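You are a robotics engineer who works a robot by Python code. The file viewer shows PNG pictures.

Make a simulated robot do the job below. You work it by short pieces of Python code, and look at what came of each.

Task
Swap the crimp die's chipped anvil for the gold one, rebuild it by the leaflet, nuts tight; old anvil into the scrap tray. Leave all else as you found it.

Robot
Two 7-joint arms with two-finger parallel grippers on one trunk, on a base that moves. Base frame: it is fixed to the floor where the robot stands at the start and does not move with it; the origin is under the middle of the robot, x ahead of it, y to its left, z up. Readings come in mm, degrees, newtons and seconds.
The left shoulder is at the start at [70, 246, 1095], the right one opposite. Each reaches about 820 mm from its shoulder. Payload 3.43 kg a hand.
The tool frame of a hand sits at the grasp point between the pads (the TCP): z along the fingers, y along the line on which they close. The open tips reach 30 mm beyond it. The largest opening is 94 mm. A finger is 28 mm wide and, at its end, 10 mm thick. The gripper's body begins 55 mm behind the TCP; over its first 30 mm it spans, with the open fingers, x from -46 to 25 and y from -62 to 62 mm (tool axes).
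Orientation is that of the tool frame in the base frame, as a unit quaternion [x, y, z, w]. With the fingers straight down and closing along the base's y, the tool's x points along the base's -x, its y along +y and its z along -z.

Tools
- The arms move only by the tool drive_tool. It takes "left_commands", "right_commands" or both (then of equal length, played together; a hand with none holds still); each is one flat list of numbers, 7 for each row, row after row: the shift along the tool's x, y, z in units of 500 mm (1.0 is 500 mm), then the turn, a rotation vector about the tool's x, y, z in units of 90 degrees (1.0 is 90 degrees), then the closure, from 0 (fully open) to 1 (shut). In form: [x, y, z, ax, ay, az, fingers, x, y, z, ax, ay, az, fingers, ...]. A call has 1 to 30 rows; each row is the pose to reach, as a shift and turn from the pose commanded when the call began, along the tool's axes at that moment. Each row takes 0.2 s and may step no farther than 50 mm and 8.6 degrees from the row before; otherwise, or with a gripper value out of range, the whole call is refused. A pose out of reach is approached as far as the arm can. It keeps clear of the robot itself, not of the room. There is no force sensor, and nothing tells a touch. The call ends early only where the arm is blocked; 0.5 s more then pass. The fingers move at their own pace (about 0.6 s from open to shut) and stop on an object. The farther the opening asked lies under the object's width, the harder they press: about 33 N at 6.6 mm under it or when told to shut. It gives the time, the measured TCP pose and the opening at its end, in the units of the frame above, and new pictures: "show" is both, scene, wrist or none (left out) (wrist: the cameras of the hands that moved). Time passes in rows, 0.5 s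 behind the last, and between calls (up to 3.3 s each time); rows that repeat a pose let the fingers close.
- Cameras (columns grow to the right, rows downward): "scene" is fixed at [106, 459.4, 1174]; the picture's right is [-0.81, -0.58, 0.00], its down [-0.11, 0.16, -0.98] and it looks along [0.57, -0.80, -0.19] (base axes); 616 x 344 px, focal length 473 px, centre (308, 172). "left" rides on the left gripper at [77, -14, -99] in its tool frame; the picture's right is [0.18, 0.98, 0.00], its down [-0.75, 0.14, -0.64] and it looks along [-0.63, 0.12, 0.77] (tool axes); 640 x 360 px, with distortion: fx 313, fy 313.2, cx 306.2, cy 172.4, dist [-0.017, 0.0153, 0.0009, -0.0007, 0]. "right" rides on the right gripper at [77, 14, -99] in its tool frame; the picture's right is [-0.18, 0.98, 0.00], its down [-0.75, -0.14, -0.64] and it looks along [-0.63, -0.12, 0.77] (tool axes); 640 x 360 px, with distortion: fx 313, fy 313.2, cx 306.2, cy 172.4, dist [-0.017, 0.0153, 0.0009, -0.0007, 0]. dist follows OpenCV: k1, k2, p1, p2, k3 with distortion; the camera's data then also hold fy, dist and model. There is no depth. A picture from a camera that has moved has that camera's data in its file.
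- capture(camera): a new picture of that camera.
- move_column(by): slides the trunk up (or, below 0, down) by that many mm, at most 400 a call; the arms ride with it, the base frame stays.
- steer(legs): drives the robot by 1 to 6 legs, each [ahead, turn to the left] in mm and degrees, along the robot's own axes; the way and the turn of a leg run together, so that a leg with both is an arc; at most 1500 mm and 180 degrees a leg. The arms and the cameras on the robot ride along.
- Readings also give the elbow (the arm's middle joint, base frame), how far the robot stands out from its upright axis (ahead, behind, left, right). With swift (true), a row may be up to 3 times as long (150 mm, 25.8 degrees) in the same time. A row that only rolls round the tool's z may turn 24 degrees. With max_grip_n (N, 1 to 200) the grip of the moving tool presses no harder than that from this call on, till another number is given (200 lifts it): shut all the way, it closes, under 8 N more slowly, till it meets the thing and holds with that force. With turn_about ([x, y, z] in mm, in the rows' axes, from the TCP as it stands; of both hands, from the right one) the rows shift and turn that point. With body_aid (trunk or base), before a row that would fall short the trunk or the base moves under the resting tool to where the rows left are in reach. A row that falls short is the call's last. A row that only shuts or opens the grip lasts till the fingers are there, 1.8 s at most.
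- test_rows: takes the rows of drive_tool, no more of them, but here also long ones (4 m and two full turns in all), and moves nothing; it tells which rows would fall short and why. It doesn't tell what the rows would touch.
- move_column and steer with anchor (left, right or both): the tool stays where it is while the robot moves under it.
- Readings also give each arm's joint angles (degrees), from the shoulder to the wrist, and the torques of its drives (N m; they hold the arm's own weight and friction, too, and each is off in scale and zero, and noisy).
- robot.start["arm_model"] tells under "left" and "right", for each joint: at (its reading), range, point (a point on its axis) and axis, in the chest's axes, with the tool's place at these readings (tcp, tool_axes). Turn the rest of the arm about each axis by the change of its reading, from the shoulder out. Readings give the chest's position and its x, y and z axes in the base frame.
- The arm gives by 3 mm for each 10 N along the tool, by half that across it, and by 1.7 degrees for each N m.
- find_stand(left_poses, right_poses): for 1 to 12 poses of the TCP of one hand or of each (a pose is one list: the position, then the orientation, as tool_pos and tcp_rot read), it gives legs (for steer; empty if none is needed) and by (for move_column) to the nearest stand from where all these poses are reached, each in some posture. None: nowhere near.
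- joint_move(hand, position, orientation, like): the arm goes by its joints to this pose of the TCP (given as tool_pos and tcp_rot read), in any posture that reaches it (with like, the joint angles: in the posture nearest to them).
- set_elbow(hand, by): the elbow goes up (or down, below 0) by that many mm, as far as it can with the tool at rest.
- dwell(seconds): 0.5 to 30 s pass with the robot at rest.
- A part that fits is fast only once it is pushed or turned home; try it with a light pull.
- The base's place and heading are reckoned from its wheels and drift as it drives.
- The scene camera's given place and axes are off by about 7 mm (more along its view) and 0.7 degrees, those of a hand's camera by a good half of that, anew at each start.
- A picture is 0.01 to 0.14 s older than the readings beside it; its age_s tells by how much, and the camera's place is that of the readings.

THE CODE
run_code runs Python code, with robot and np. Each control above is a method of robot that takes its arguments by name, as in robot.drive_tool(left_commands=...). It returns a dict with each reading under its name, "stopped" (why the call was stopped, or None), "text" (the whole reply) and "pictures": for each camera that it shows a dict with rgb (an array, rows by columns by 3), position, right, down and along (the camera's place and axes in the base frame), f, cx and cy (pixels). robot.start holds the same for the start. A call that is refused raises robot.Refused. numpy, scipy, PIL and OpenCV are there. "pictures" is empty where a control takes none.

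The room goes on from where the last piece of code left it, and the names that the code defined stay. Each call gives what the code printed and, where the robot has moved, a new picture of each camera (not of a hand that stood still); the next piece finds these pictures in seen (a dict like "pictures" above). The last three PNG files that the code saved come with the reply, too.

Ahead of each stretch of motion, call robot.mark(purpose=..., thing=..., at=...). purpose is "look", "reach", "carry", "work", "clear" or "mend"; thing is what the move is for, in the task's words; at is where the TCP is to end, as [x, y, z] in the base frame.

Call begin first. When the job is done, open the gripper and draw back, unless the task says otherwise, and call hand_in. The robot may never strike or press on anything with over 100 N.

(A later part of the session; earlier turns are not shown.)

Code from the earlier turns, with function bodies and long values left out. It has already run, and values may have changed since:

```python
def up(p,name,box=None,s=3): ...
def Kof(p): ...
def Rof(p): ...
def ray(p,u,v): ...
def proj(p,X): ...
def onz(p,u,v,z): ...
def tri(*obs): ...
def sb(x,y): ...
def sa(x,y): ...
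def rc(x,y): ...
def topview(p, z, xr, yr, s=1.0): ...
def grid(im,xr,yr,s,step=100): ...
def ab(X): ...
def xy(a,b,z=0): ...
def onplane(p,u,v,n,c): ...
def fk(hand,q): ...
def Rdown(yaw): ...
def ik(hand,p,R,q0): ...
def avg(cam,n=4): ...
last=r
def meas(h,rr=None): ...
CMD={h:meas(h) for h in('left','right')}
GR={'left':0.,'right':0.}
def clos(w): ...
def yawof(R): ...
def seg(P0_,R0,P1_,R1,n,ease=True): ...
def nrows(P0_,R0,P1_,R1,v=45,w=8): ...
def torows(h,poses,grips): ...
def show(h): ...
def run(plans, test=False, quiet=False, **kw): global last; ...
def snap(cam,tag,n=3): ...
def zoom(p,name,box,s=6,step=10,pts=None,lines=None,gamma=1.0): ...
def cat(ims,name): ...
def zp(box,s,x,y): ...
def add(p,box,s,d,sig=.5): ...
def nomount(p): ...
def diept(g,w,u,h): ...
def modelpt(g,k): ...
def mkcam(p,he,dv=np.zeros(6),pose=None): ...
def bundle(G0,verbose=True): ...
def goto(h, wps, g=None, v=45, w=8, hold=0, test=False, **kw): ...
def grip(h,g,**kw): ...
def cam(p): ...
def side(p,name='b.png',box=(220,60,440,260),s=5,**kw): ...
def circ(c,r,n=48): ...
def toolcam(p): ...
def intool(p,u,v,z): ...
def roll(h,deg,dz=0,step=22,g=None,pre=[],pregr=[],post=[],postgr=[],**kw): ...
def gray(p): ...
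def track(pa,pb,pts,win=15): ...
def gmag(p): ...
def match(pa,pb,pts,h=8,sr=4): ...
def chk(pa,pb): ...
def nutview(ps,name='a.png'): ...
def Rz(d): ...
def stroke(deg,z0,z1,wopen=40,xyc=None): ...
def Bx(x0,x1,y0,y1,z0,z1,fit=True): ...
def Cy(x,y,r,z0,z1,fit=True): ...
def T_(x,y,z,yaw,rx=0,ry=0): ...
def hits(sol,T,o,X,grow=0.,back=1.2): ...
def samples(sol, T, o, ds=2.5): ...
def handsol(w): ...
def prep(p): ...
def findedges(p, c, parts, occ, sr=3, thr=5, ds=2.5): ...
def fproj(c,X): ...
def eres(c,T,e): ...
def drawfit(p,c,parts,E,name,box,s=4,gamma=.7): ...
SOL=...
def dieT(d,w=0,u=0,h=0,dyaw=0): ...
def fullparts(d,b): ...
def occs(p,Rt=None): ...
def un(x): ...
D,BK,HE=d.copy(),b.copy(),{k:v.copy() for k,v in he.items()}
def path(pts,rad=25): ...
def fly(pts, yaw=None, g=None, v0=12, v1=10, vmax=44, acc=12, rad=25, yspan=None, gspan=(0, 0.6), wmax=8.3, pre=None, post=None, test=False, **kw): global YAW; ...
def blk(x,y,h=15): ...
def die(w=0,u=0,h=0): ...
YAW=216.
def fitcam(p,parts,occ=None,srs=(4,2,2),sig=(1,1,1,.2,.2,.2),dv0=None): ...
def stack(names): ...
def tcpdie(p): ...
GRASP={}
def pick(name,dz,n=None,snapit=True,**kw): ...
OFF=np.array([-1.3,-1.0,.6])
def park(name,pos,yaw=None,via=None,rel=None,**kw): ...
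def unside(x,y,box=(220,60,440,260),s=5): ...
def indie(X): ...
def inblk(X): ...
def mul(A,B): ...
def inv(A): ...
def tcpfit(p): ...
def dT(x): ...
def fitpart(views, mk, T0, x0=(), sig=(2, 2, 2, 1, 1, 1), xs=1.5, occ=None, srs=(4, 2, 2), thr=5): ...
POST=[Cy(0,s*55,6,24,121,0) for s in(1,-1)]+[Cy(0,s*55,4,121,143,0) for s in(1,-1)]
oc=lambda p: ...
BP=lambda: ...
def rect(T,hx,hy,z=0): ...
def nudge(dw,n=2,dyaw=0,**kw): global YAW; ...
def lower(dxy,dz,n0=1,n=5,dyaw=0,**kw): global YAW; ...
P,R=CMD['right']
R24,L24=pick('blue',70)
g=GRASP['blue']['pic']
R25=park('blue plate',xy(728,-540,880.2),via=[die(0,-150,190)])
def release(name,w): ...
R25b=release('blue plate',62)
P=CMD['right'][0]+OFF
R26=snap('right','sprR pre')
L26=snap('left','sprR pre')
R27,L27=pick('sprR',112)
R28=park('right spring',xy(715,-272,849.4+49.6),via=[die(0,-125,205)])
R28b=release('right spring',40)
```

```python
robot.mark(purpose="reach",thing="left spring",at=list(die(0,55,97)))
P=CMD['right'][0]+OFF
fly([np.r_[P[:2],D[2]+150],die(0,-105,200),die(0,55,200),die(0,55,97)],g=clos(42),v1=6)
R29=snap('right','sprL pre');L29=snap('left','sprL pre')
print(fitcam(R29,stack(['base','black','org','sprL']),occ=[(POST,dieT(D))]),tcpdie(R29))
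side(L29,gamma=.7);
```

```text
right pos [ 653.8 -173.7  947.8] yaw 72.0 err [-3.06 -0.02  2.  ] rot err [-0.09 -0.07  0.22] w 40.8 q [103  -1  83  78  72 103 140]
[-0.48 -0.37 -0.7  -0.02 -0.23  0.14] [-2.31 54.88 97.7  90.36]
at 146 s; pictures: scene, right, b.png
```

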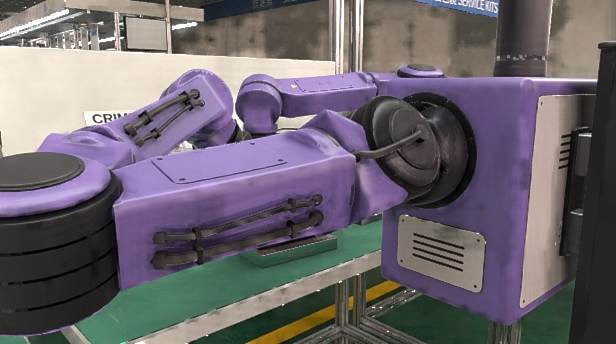

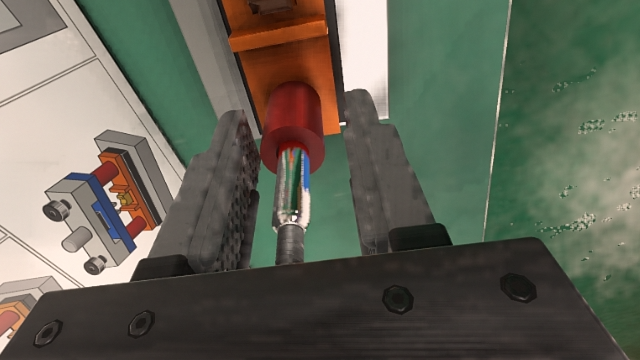

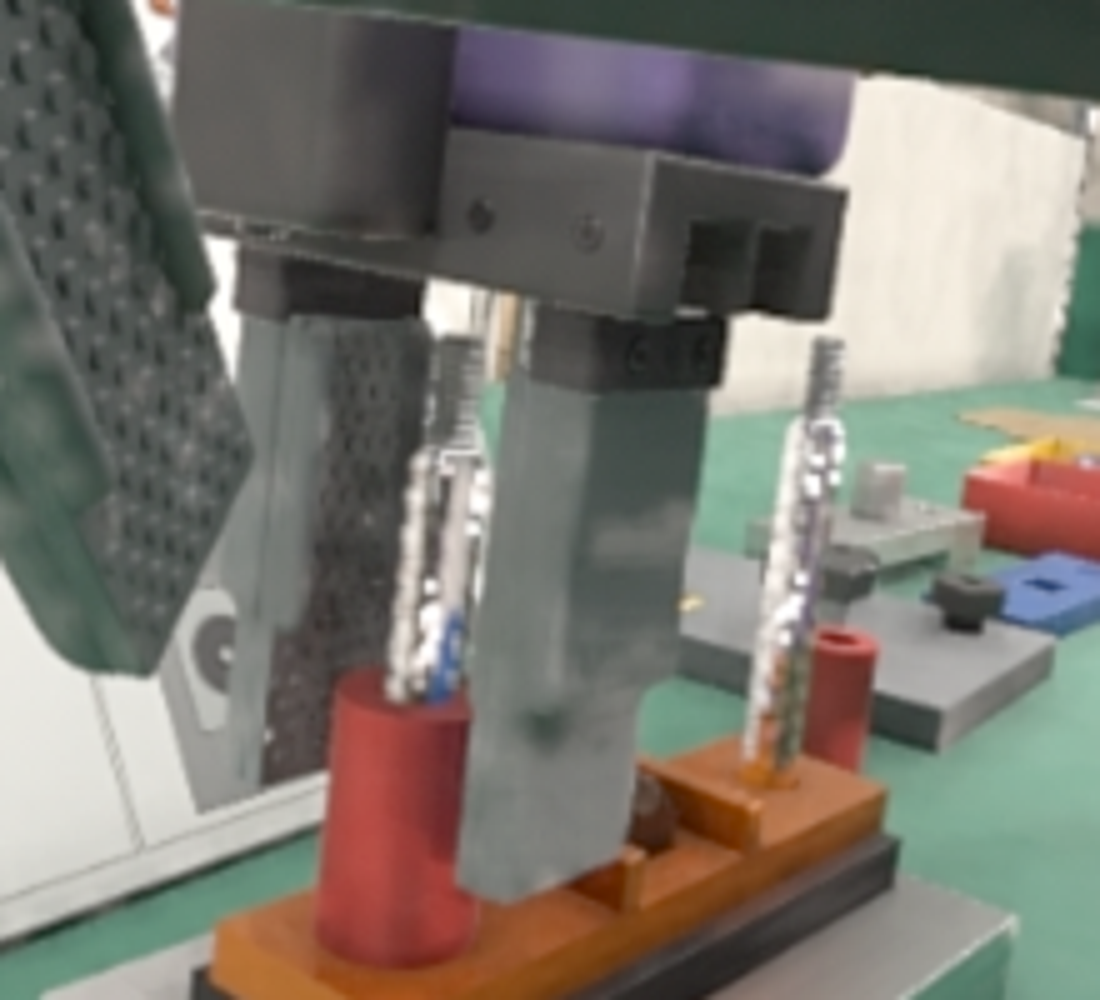

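```python
P,R=CMD['right'];run({'right':([(P+Rz(D[3])@[1.0,0,0],R)],[1.])},quiet=True)
robot.mark(purpose="carry",thing="left spring",at=list(die(0,55,208)))
g=snap('right','sprL gripped');GRASP['sprL']=dict(cmd=CMD['right'][0].copy(),meas=meas('right')[0],yaw=YAW,pic=g)
fly([CMD['right'][0]+OFF+[0,0,112]],v0=6,acc=5,vmax=20)
R30=snap('right','sprL lifted');L30=snap('left','sprL lifted');GRASP['sprL'].update(lift=R30,liftL=L30)
side(L30,gamma=.7)
assert abs(meas('right')[0][2]-CMD['right'][0][2])<2.5 and last['right_width']>20
R31=park('left spring',xy(715,-222,849.4+51.2),via=[die(5,-140,208)],rad=20)
R31b=release('left spring',40)
cat([zoom(R31,None,(220,40,380,220),4,0),zoom(R31b,None,(220,40,380,220),4,0)],'a.png')
```

```text
right pos [ 655.9 -173.9 1057.7] yaw 72.0 err [-1.91  0.09 -0.1 ] rot err [-0.09 -0.07  0.22] w 24.7 q [115  -3  86  70  77 115 129]
right pos [ 647.2 -376.6  901.3] yaw 72.0 err [-0.84 -0.45  1.3 ] rot err [-0.16  0.03  0.22] w 24.7 q [101  32  77  99  68  98 130]
[11.45, 0.95, 12.22, -1.23, -0.08, -0.06, 0.06]
at 153 s; pictures: scene, right, b.png, a.png
```

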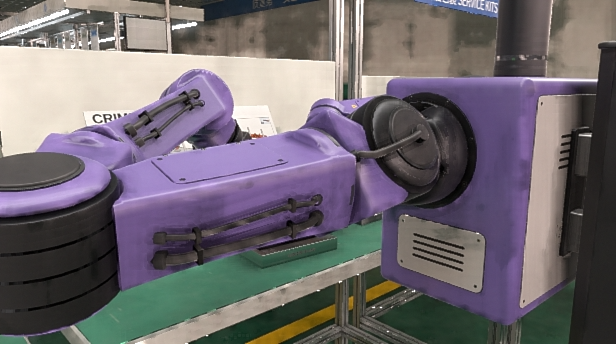

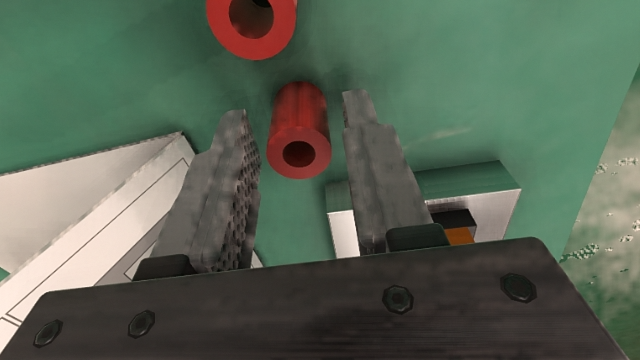

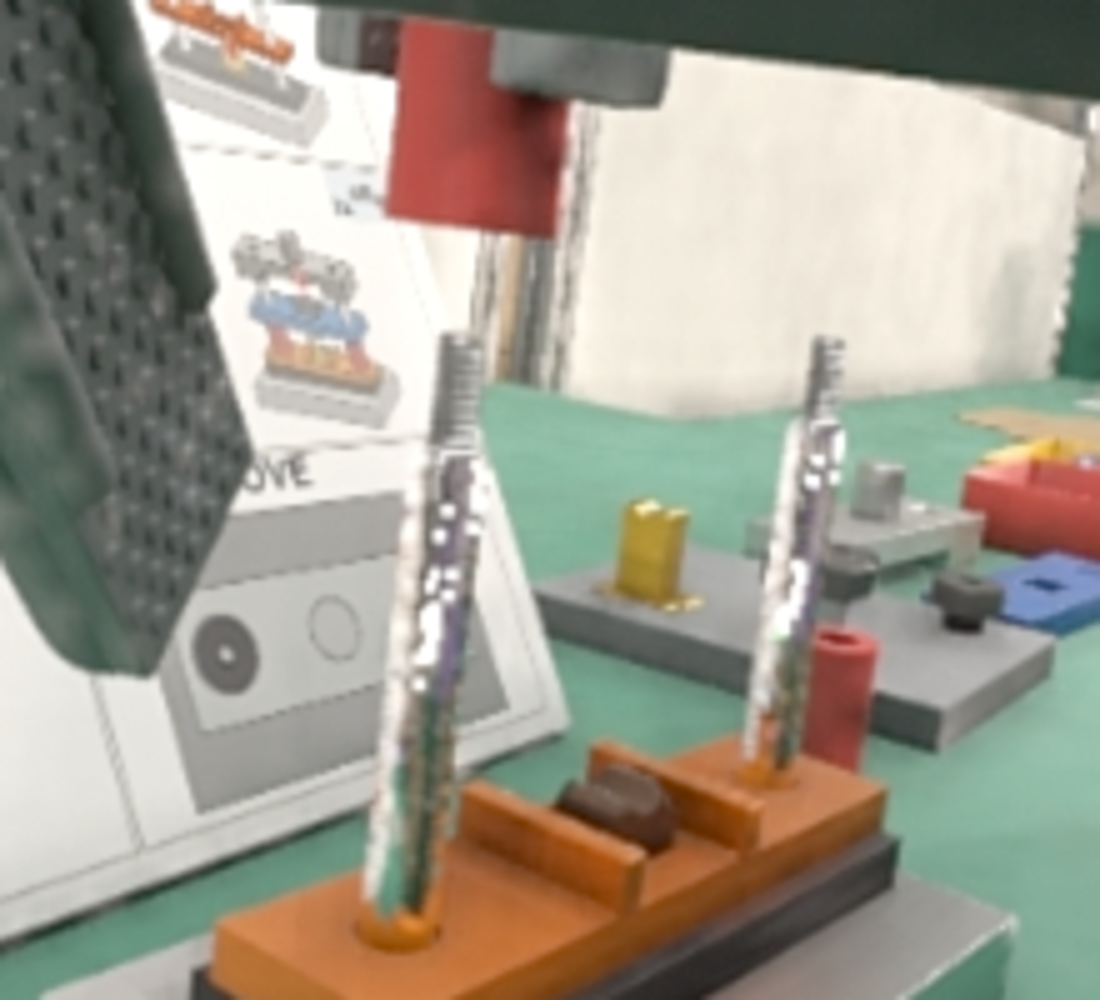

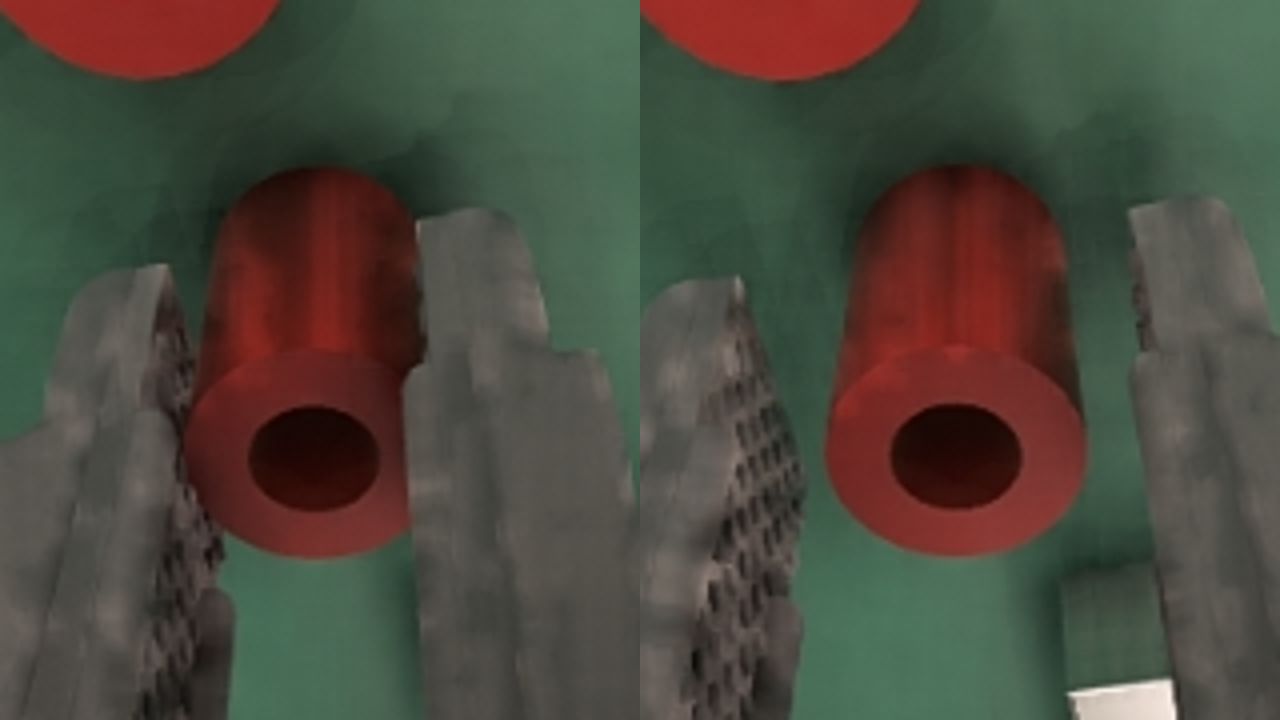

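```python
robot.mark(purpose="reach",thing="orange plate",at=list(die(0,-5,67.5)))
P=CMD['right'][0]+OFF
fly([np.r_[P[:2],D[2]+185],die(0,-80,198),die(0,-5,198),die(0,-5,67.5)],g=clos(54),gspan=(.15,.6),v1=6,vmax=40)
R32=snap('right','org pre');L32=snap('left','org pre')
print(fitcam(R32,stack(['base','black','org']),occ=[(POST,dieT(D))]),tcpdie(R32))
side(L32,gamma=.7,box=(220,20,440,240));
```

```text
right pos [ 635.5 -231.6  915.9] yaw 71.9 err [-2.61 -0.92 -0.4 ] rot err [-0.16  0.03  0.06] w 53.8 q [100  11  81  91  70 100 143]
[ 0.73  0.11 -0.45  0.08  0.06 -0.07] [-0.61 -5.01 66.04 89.99]
at 156 s; pictures: scene, right, b.png
```

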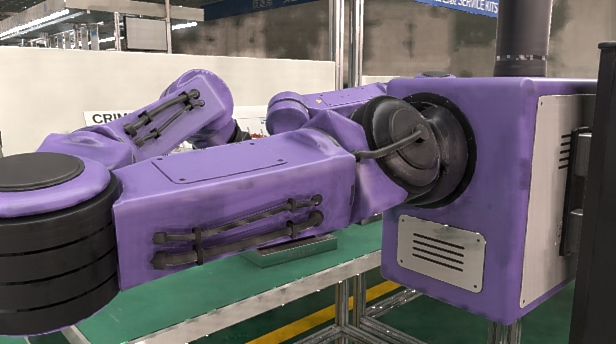

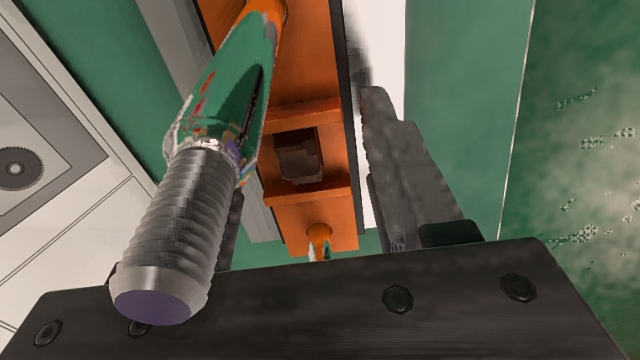

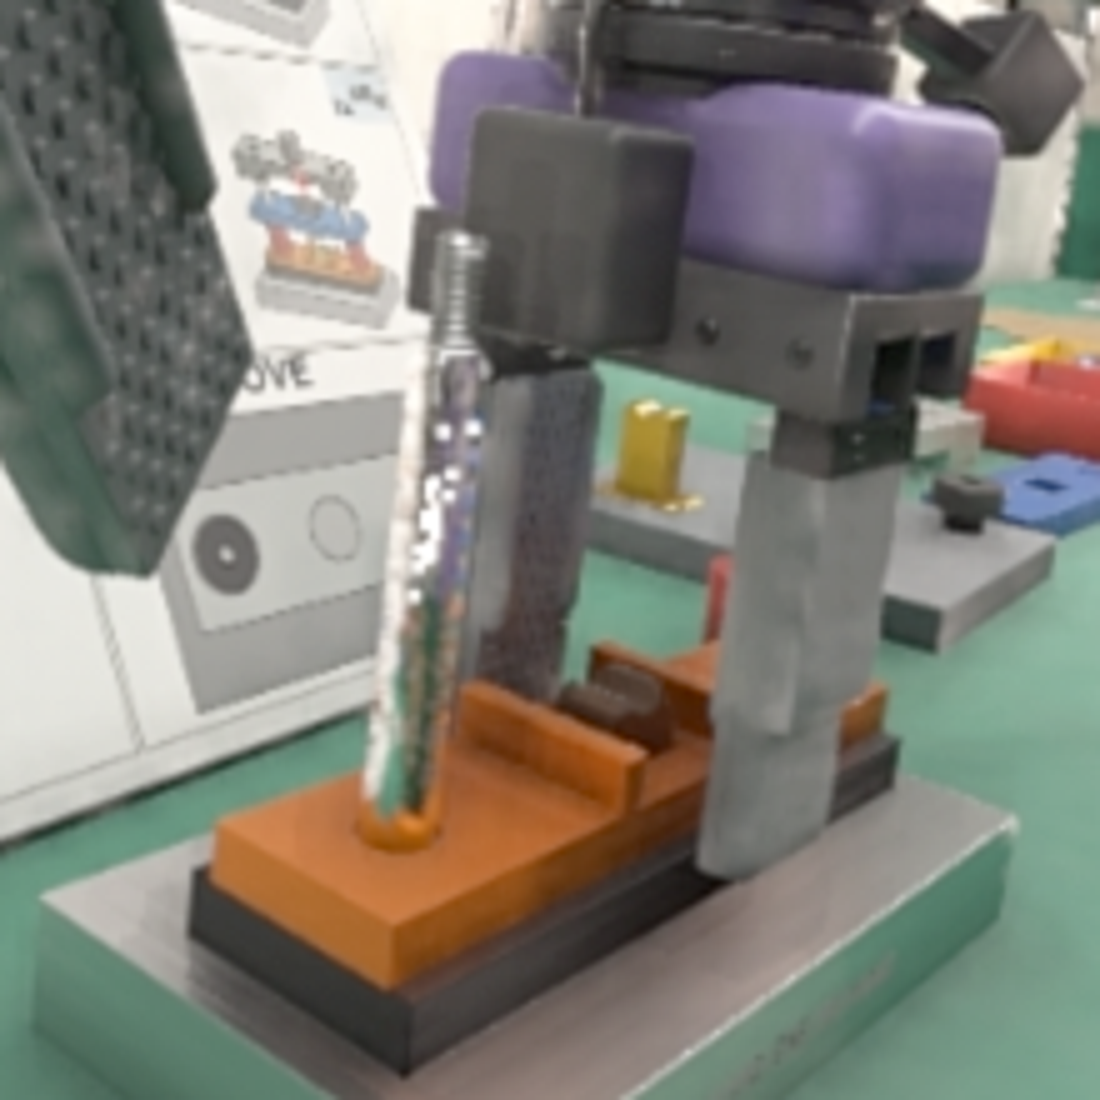

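```python
P,R=CMD['right'];run({'right':(seg(P,R,P+[0.3,0,1.6],R,1),[GR['right']])})
robot.mark(purpose="carry",thing="orange plate",at=list(die(0,-5,188)))
grip('right',1.);assert last['right_width']<42
g=snap('right','org gripped');GRASP['org']=dict(cmd=CMD['right'][0].copy(),meas=meas('right')[0],yaw=YAW,pic=g)
print(fitcam(g,stack(['base','black','org']),occ=[(POST,dieT(D))]),tcpdie(g))
fly([CMD['right'][0]+OFF+[0,0,120]],v0=5,acc=3,vmax=18)
R33=snap('right','org lifted');L33=snap('left','org lifted');GRASP['org'].update(lift=R33,liftL=L33)
side(L33,gamma=.7,box=(220,20,440,240));
```

```text
right pos [ 636.6 -233.2  917.3] yaw 71.9 err [-1.81 -2.52 -0.6 ] rot err [-0.25 -0.04  0.06] w 53.8 q [101  11  81  91  70 100 143]
right pos [ 636.  -231.1  918.5] yaw 71.8 err [-2.41 -0.42  0.6 ] rot err [-0.25 -0.04 -0.03] w 39.6 q [101  11  81  91  70 100 143]
[ 0.79 -0.47 -0.33  0.05  0.1   0.02] [-0.05 -4.91 68.76 89.99]
right pos [ 638.2 -231.5 1037.4] yaw 71.8 err [-0.21 -0.82 -0.5 ] rot err [-0.16  0.03 -0.03] w 39.7 q [113  10  86  86  76 112 133]
at 160 s; pictures: scene, right, b.png
```

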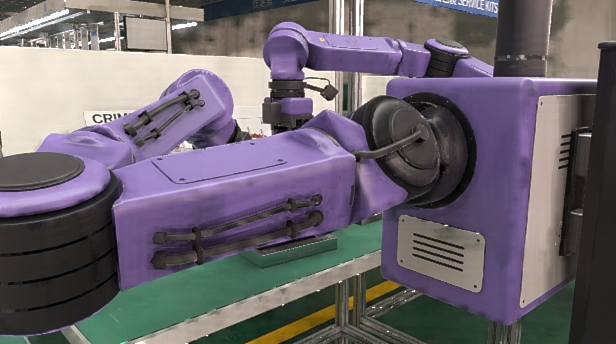

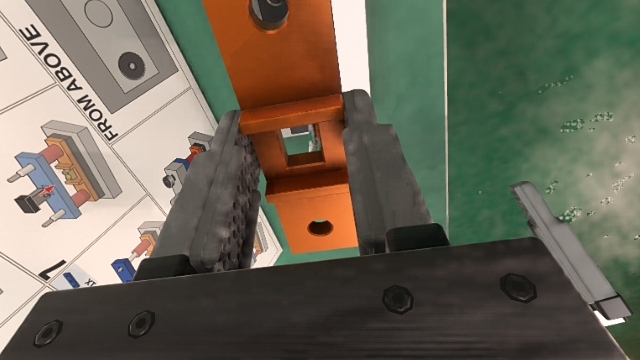

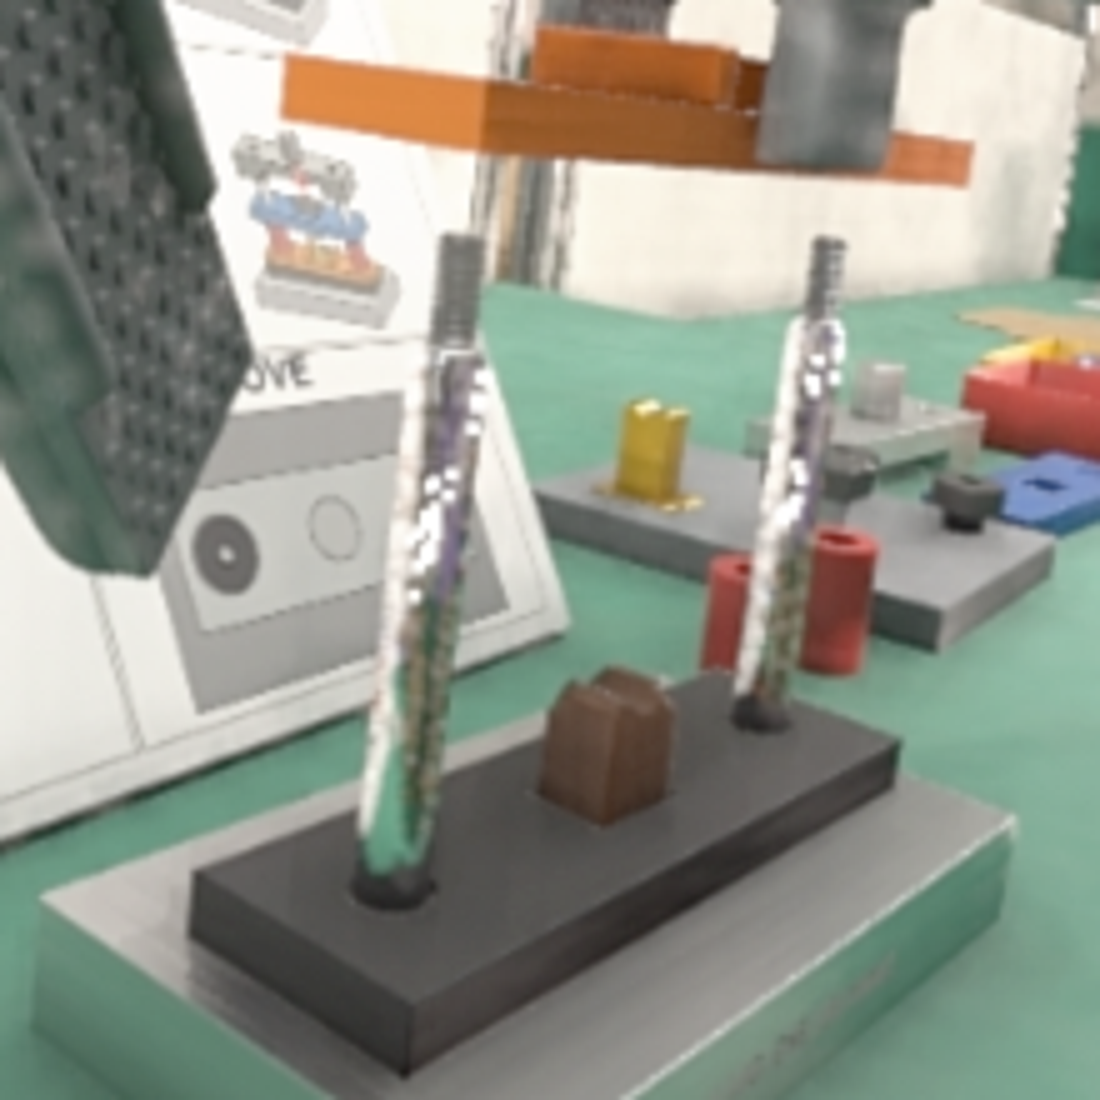

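```python
t=fly([die(0,-150,190),xy(625,-465,981.6),xy(625,-465,881.6)],test=True)
assert 'every row' in t['text']
R34=park('orange plate',xy(625,-465,881.6),via=[die(0,-150,190)])
R34b=release('orange plate',52)
robot.mark(purpose="reach",thing="black plate",at=list(die(0,-5,56.5)))
P=CMD['right'][0]+OFF
fly([P+[0,0,110],die(0,-120,198),die(0,-5,198),die(0,-5,57.5)],g=clos(64),gspan=(.2,.6),v1=6,vmax=42)
R35=snap('right','black pre');L35=snap('left','black pre')
print(fitcam(R35,stack(['base','black']),occ=[(POST,dieT(D))]),tcpdie(R35))
cat([zoom(R34,None,(160,0,420,270),2,0),zoom(R34b,None,(160,0,420,270),2,0)],'a.png');side(L35,gamma=.7,box=(220,0,440,220));
```

```text
every row is in reach
right pos [ 502.8 -592.7  881.9] yaw 71.8 err [-2.88 -0.02  0.9 ] rot err [-0.25 -0.04 -0.03] w 39.7 q [114  82  61 124  58 101 105]
[6.35, -4.7, 10.85, -0.47, 0.1, -0.05, 0.04]
right pos [ 636.8 -231.5  908.2] yaw 71.9 err [-1.31 -0.82  1.9 ] rot err [-0.09 -0.07  0.06] w 63.7 q [100  10  80  91  69  99 144]
[-0.59  0.47 -1.33  0.09  0.13 -0.07] [-0.77 -4.58 57.47 89.99]
at 168 s; pictures: scene, right, a.png, b.png
```

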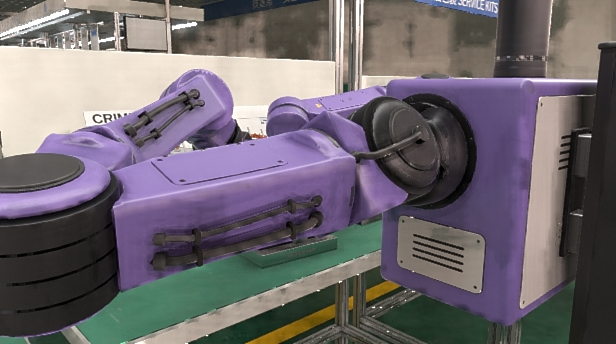

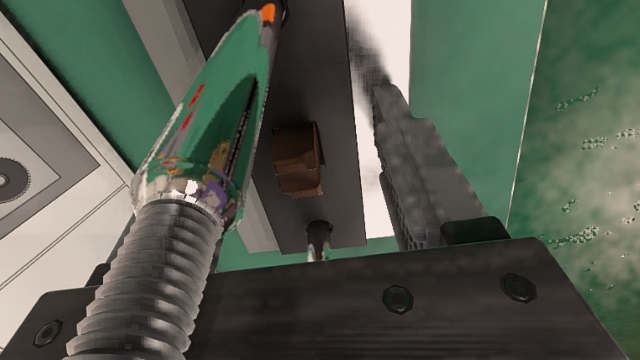

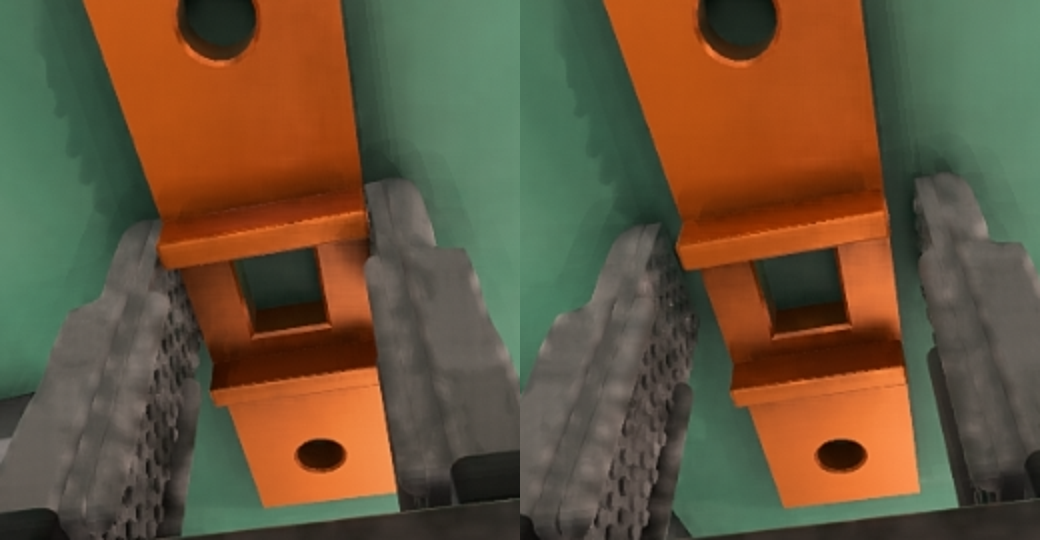

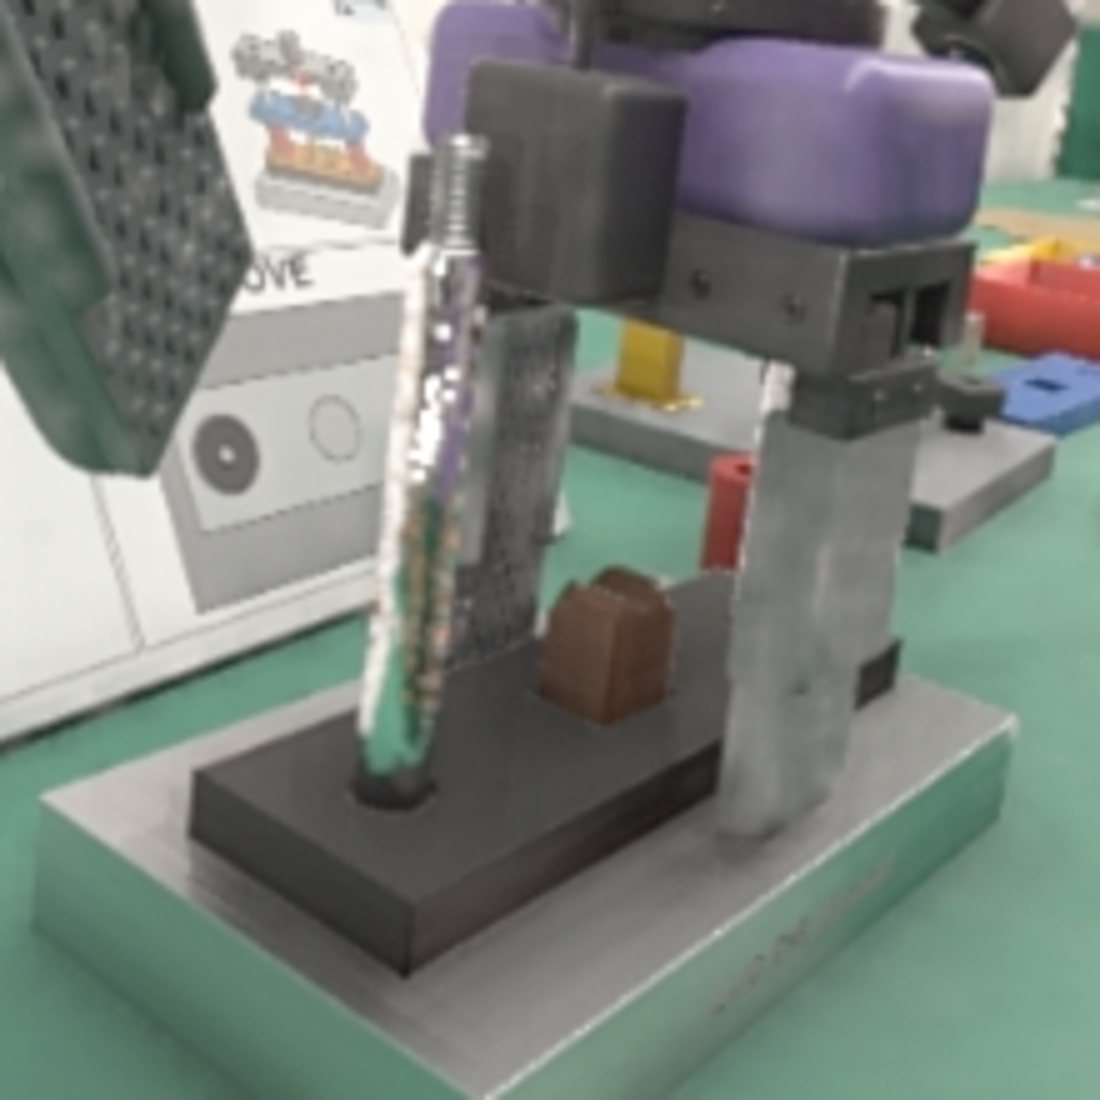

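```python
robot.mark(purpose="carry",thing="black plate",at=list(die(0,-5,189)))
grip('right',1.)
g=snap('right','black gripped');GRASP['black']=dict(cmd=CMD['right'][0].copy(),meas=meas('right')[0],yaw=YAW,pic=g)
print(fitcam(g,stack(['base','black']),occ=[(POST,dieT(D))]),tcpdie(g))
fly([CMD['right'][0]+OFF+[0,0,132]],v0=5,acc=3,vmax=18)
R36=snap('right','black lifted');L36=snap('left','black lifted');GRASP['black'].update(lift=R36,liftL=L36)
side(L36,gamma=.7,box=(220,10,440,240));
```

```text
right pos [ 637.1 -231.9  908.1] yaw 71.9 err [-1.01 -1.22  1.8 ] rot err [-0.09 -0.07  0.06] w 50.0 q [100  11  80  91  69  98 144]
[-0.76  0.25 -0.15  0.02  0.09 -0.11] [-0.46 -5.12 58.54 89.96]
right pos [ 637.4 -232.5 1039.3] yaw 71.9 err [-0.71 -1.82  1.  ] rot err [0.   0.   0.06] w 50.0 q [113  10  86  86  76 112 133]
at 172 s; pictures: scene, right, b.png
```

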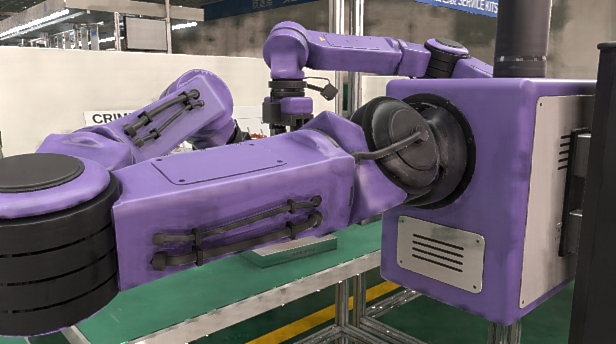

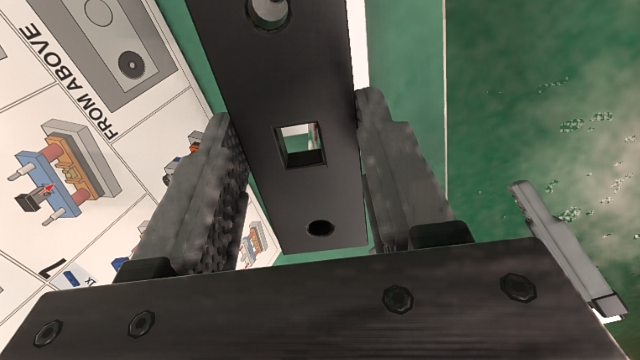

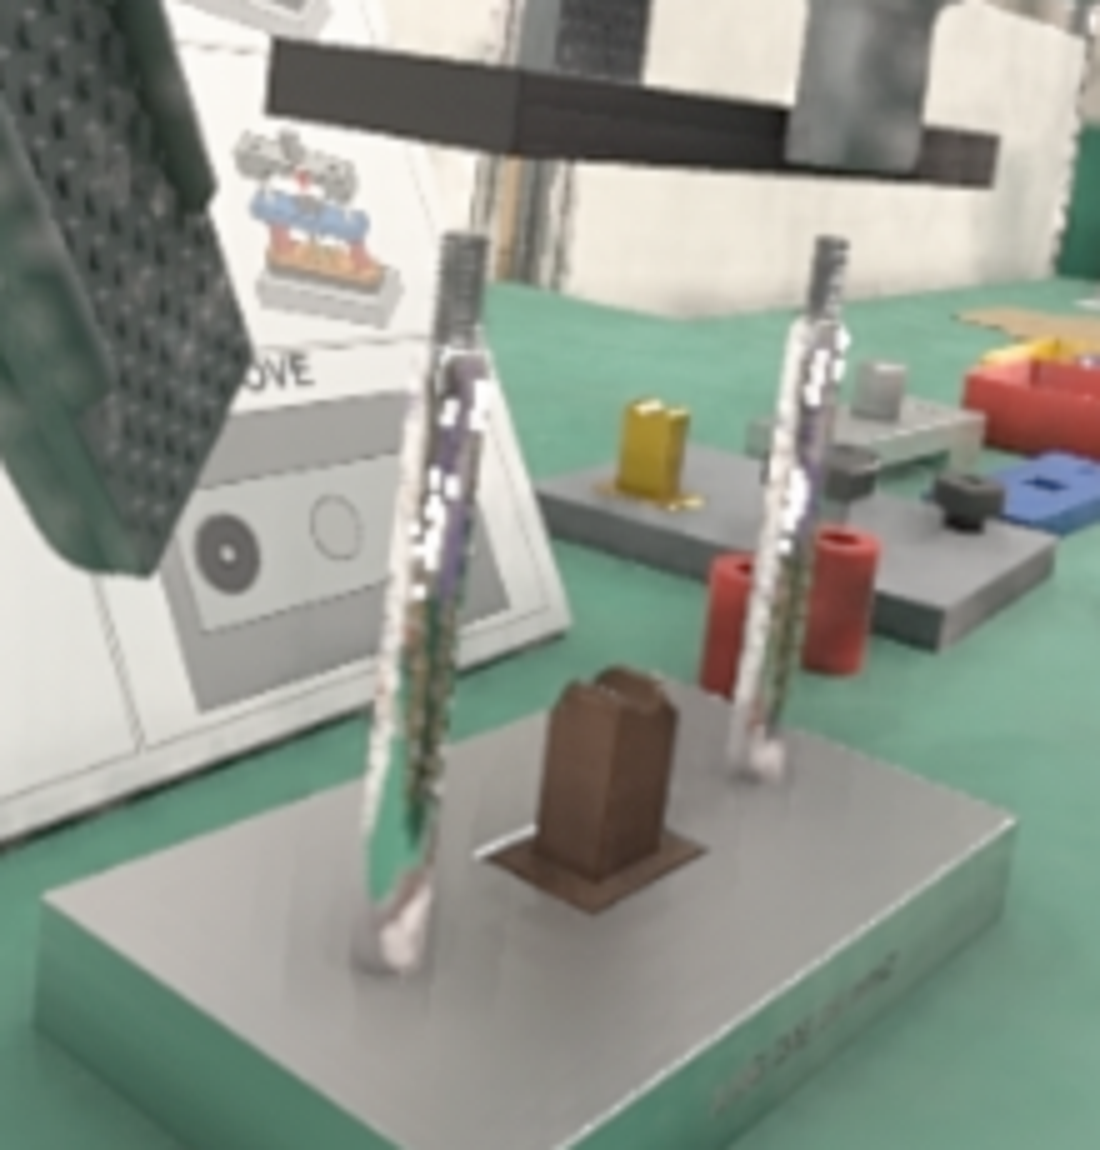

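```python
R37=park('black plate',xy(625,-290,883.3),via=[die(-15,-170,190)],rad=20)
R37b=release('black plate',62)
robot.mark(purpose="reach",thing="chipped anvil",at=list(die(0,-4,64)))
P=CMD['right'][0]+OFF
fly([P+[0,0,140],die(0,-95,198),die(0,-4,198),die(0,-4,64)],g=clos(36),gspan=(.25,.7),v1=6,vmax=42)
R38=snap('right','old pre');L38=snap('left','old pre')
print(fitcam(R38,stack(['base']),occ=[(POST,dieT(D))]),tcpdie(R38))
cat([zoom(R37,None,(160,0,420,270),2,0),zoom(R37b,None,(160,0,420,270),2,0)],'a.png');zoom(R38,'b.png',(230,50,380,220),7,10,gamma=.7);
```

```text
right pos [ 544.5 -423.4  883.3] yaw 71.9 err [-0.55 -1.24  0.6 ] rot err [-0.09 -0.07  0.06] w 50.0 q [103  53  73 125  63  96 136]
[9.59, -1.3, 12.5, -1.13, 0.26, 0.09, 0.09]
right pos [ 636.4 -229.5  914.4] yaw 71.9 err [-2.03  0.23  1.6 ] rot err [-0.25 -0.04  0.06] w 35.7 q [101  10  81  91  70  99 143]
[-0.37 -0.32 -0.31 -0.03  0.05 -0.03] [-1.32 -3.48 64.68 90.03]
at 178 s; pictures: scene, right, a.png, b.png
```

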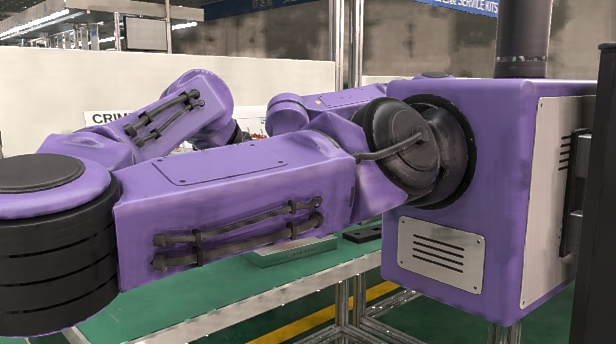

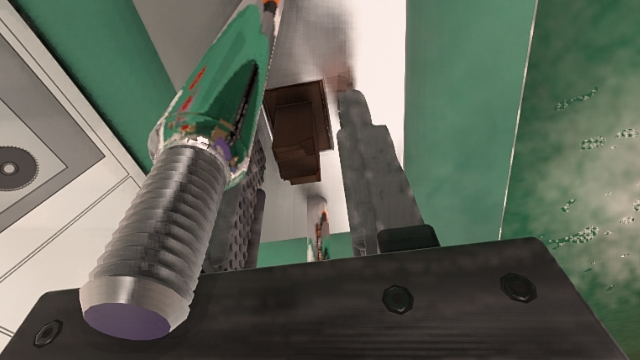

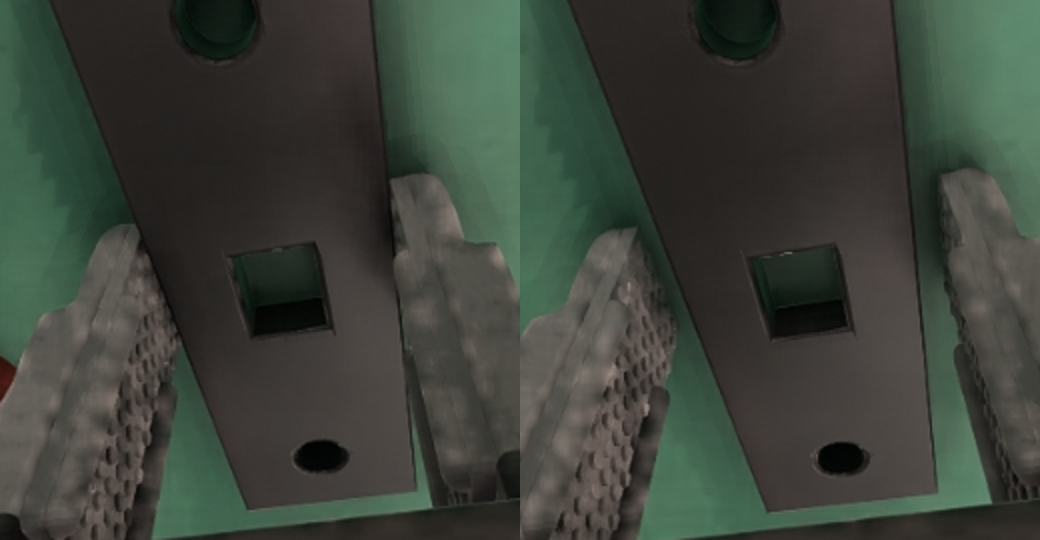

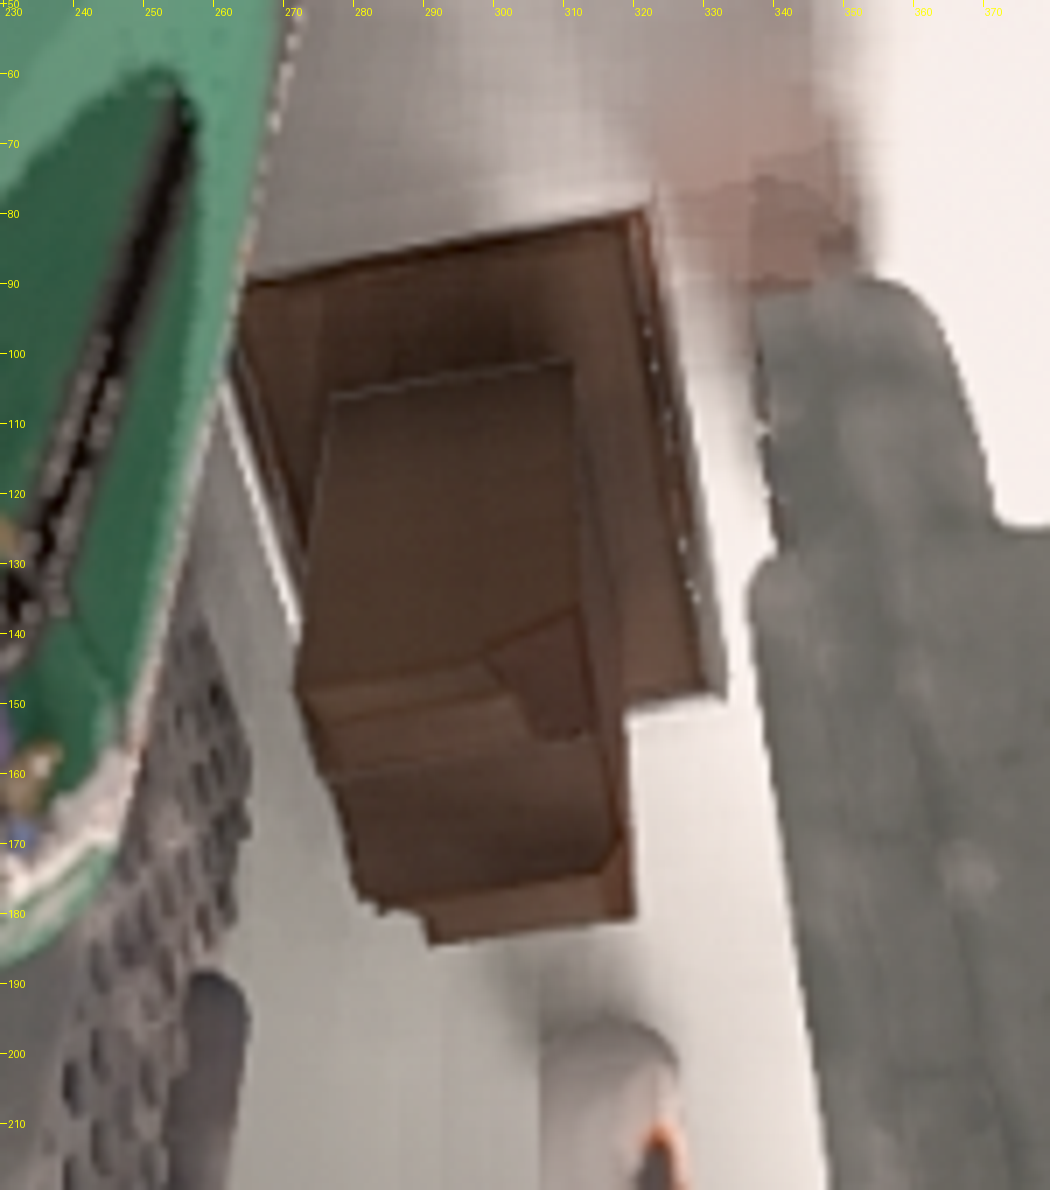

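```python
robot.mark(purpose="carry",thing="chipped anvil",at=list(die(0,-4,110)))
R39,L39=pick('old',45)
g=GRASP['old']['pic'];print(fitcam(g,stack(['base']),occ=[(POST,dieT(D))]),tcpdie(g))
print(fitcam(R39,stack(['base']),occ=[(POST,dieT(D))]),tcpdie(R39))
print(fitcam(L39,stack(['base']),occ=[(POST,dieT(D))],sig=(2,2,2,.3,.3,.3)))
zoom(R39,'a.png',(230,20,380,200),6,10,gamma=.7);zoom(L39,'b.png',(280,55,360,160),10,10,gamma=.7);
```

```text
right pos [ 636.7 -230.5  913.6] yaw 71.9 err [-1.73 -0.77  0.8 ] rot err [-0.25 -0.04  0.06] w 15.3 q [101  10  81  91  70  99 143]
right pos [ 637.2 -231.6  957.8] yaw 71.9 err [-1.23 -1.87 -0.  ] rot err [-0.25 -0.04  0.06] w 15.3 q [105  10  83  90  72 104 140]
[11.82, 1.76, 12.92, -3.21, -0.03, 0.13, 0.04]
[-0.19  0.35  0.54  0.02 -0.   -0.03] [-0.76 -3.65 64.74 90.03]
[-0.43  0.21  0.9   0.02  0.02  0.  ] [ -0.14  -4.74 109.29  90.06]
[-0.08 -0.67 -0.03  0.04  0.14 -0.03]
at 180 s; pictures: scene, right, a.png, b.png
```

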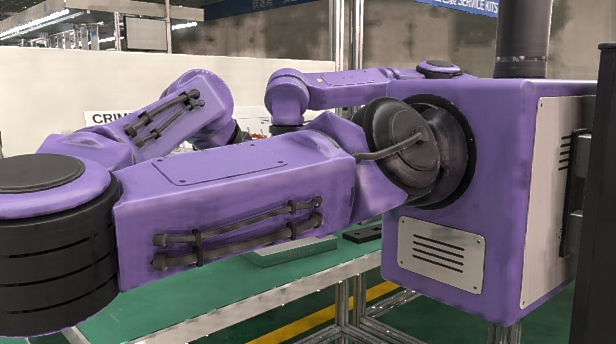

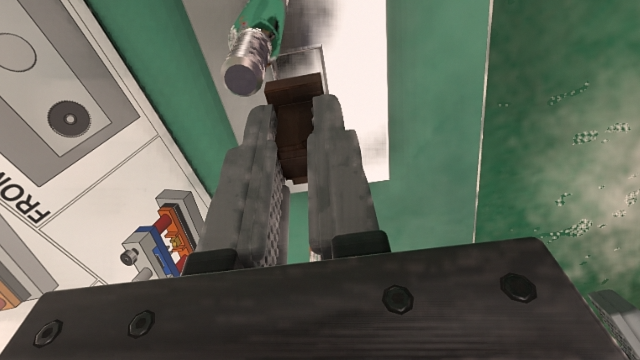

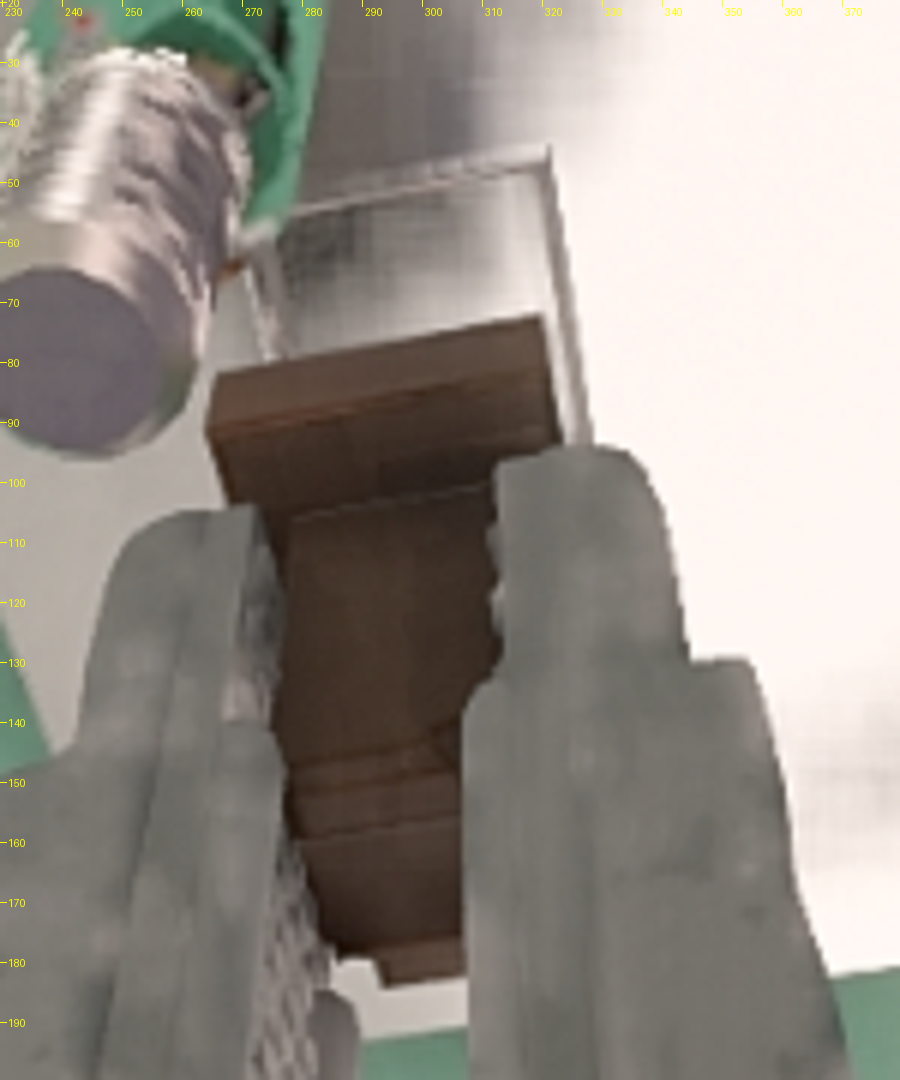

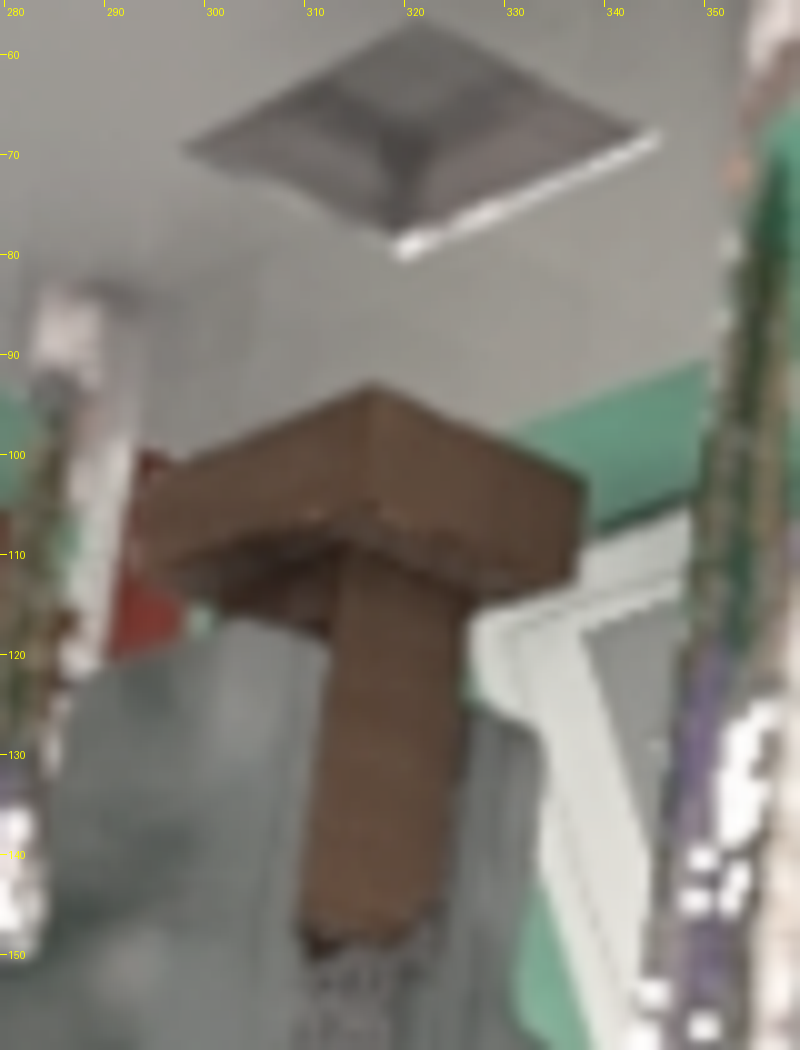

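```python
SOL['anv']=[Bx(-13,13,-18,18,0,10),Bx(-8,8,-10,10,10,40)]
Tg=mul(tcpfit(R39),mul(inv(tcpfit(g)),dieT(D,h=14)))
oc=lambda p:occs(p)+[(POST,dieT(D))]+([(handsol(R39['w']),tcpfit(R39))] if p['cam']=='left' else [])
T,x,E,sd=fitpart([(R39,cam(R39)),(L39,cam(L39))],lambda x:SOL['anv'],Tg,occ=oc,thr=3)
print(x,sd,indie(T[0]),mul(inv(tcpfit(R39)),T)[0])
cat([drawfit(R39,cam(R39),[(SOL['anv'],T)],E[:1],None,(250,50,340,190),7),drawfit(L39,cam(L39),[(SOL['anv'],T)],E[1:],None,(285,85,345,160),10)],'a.png')
for q in((180,150),(420,14),(664,138),(400,262)): print('pocket',indie(onz(cam(L39),*zp((280,55),10,*q),D[2]+24)))
print('pocket',indie(onz(cam(R39),*zp((230,20),6,551,145),D[2]+24)))
TR=xy(728,-708,849.4)
robot.mark(purpose="carry",thing="chipped anvil",at=list(TR+[0,0,54]))
fly([die(0,-4,215),die(0,-130,215),TR+[0,0,170],TR+[0,0,75]],yaw=115,yspan=(130,50),v1=6)
R40=snap('right','above tray')
```

```text
[-0.36 -0.02 -1.35  0.34  0.19 -0.46] [0.17 0.17 0.15 0.5  0.63 0.52] [ 0.25 -1.12 57.2 ] [-3.81 -0.3  52.08]
pocket [-13.84 -18.49  24.  ]
pocket [-14.16  19.19  24.  ]
pocket [14.5 19.9 24. ]
pocket [ 14.95 -20.    24.  ]
pocket [-15.3  -20.93  24.  ]
right pos [ 550.  -854.   925.2] yaw 114.9 err [-1.38 -1.38  1.4 ] rot err [ 0.25 -0.03 -0.09] w 15.3 q [119  71  54  68  70 103  13]
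at 185 s; pictures: scene, right, a.png
```

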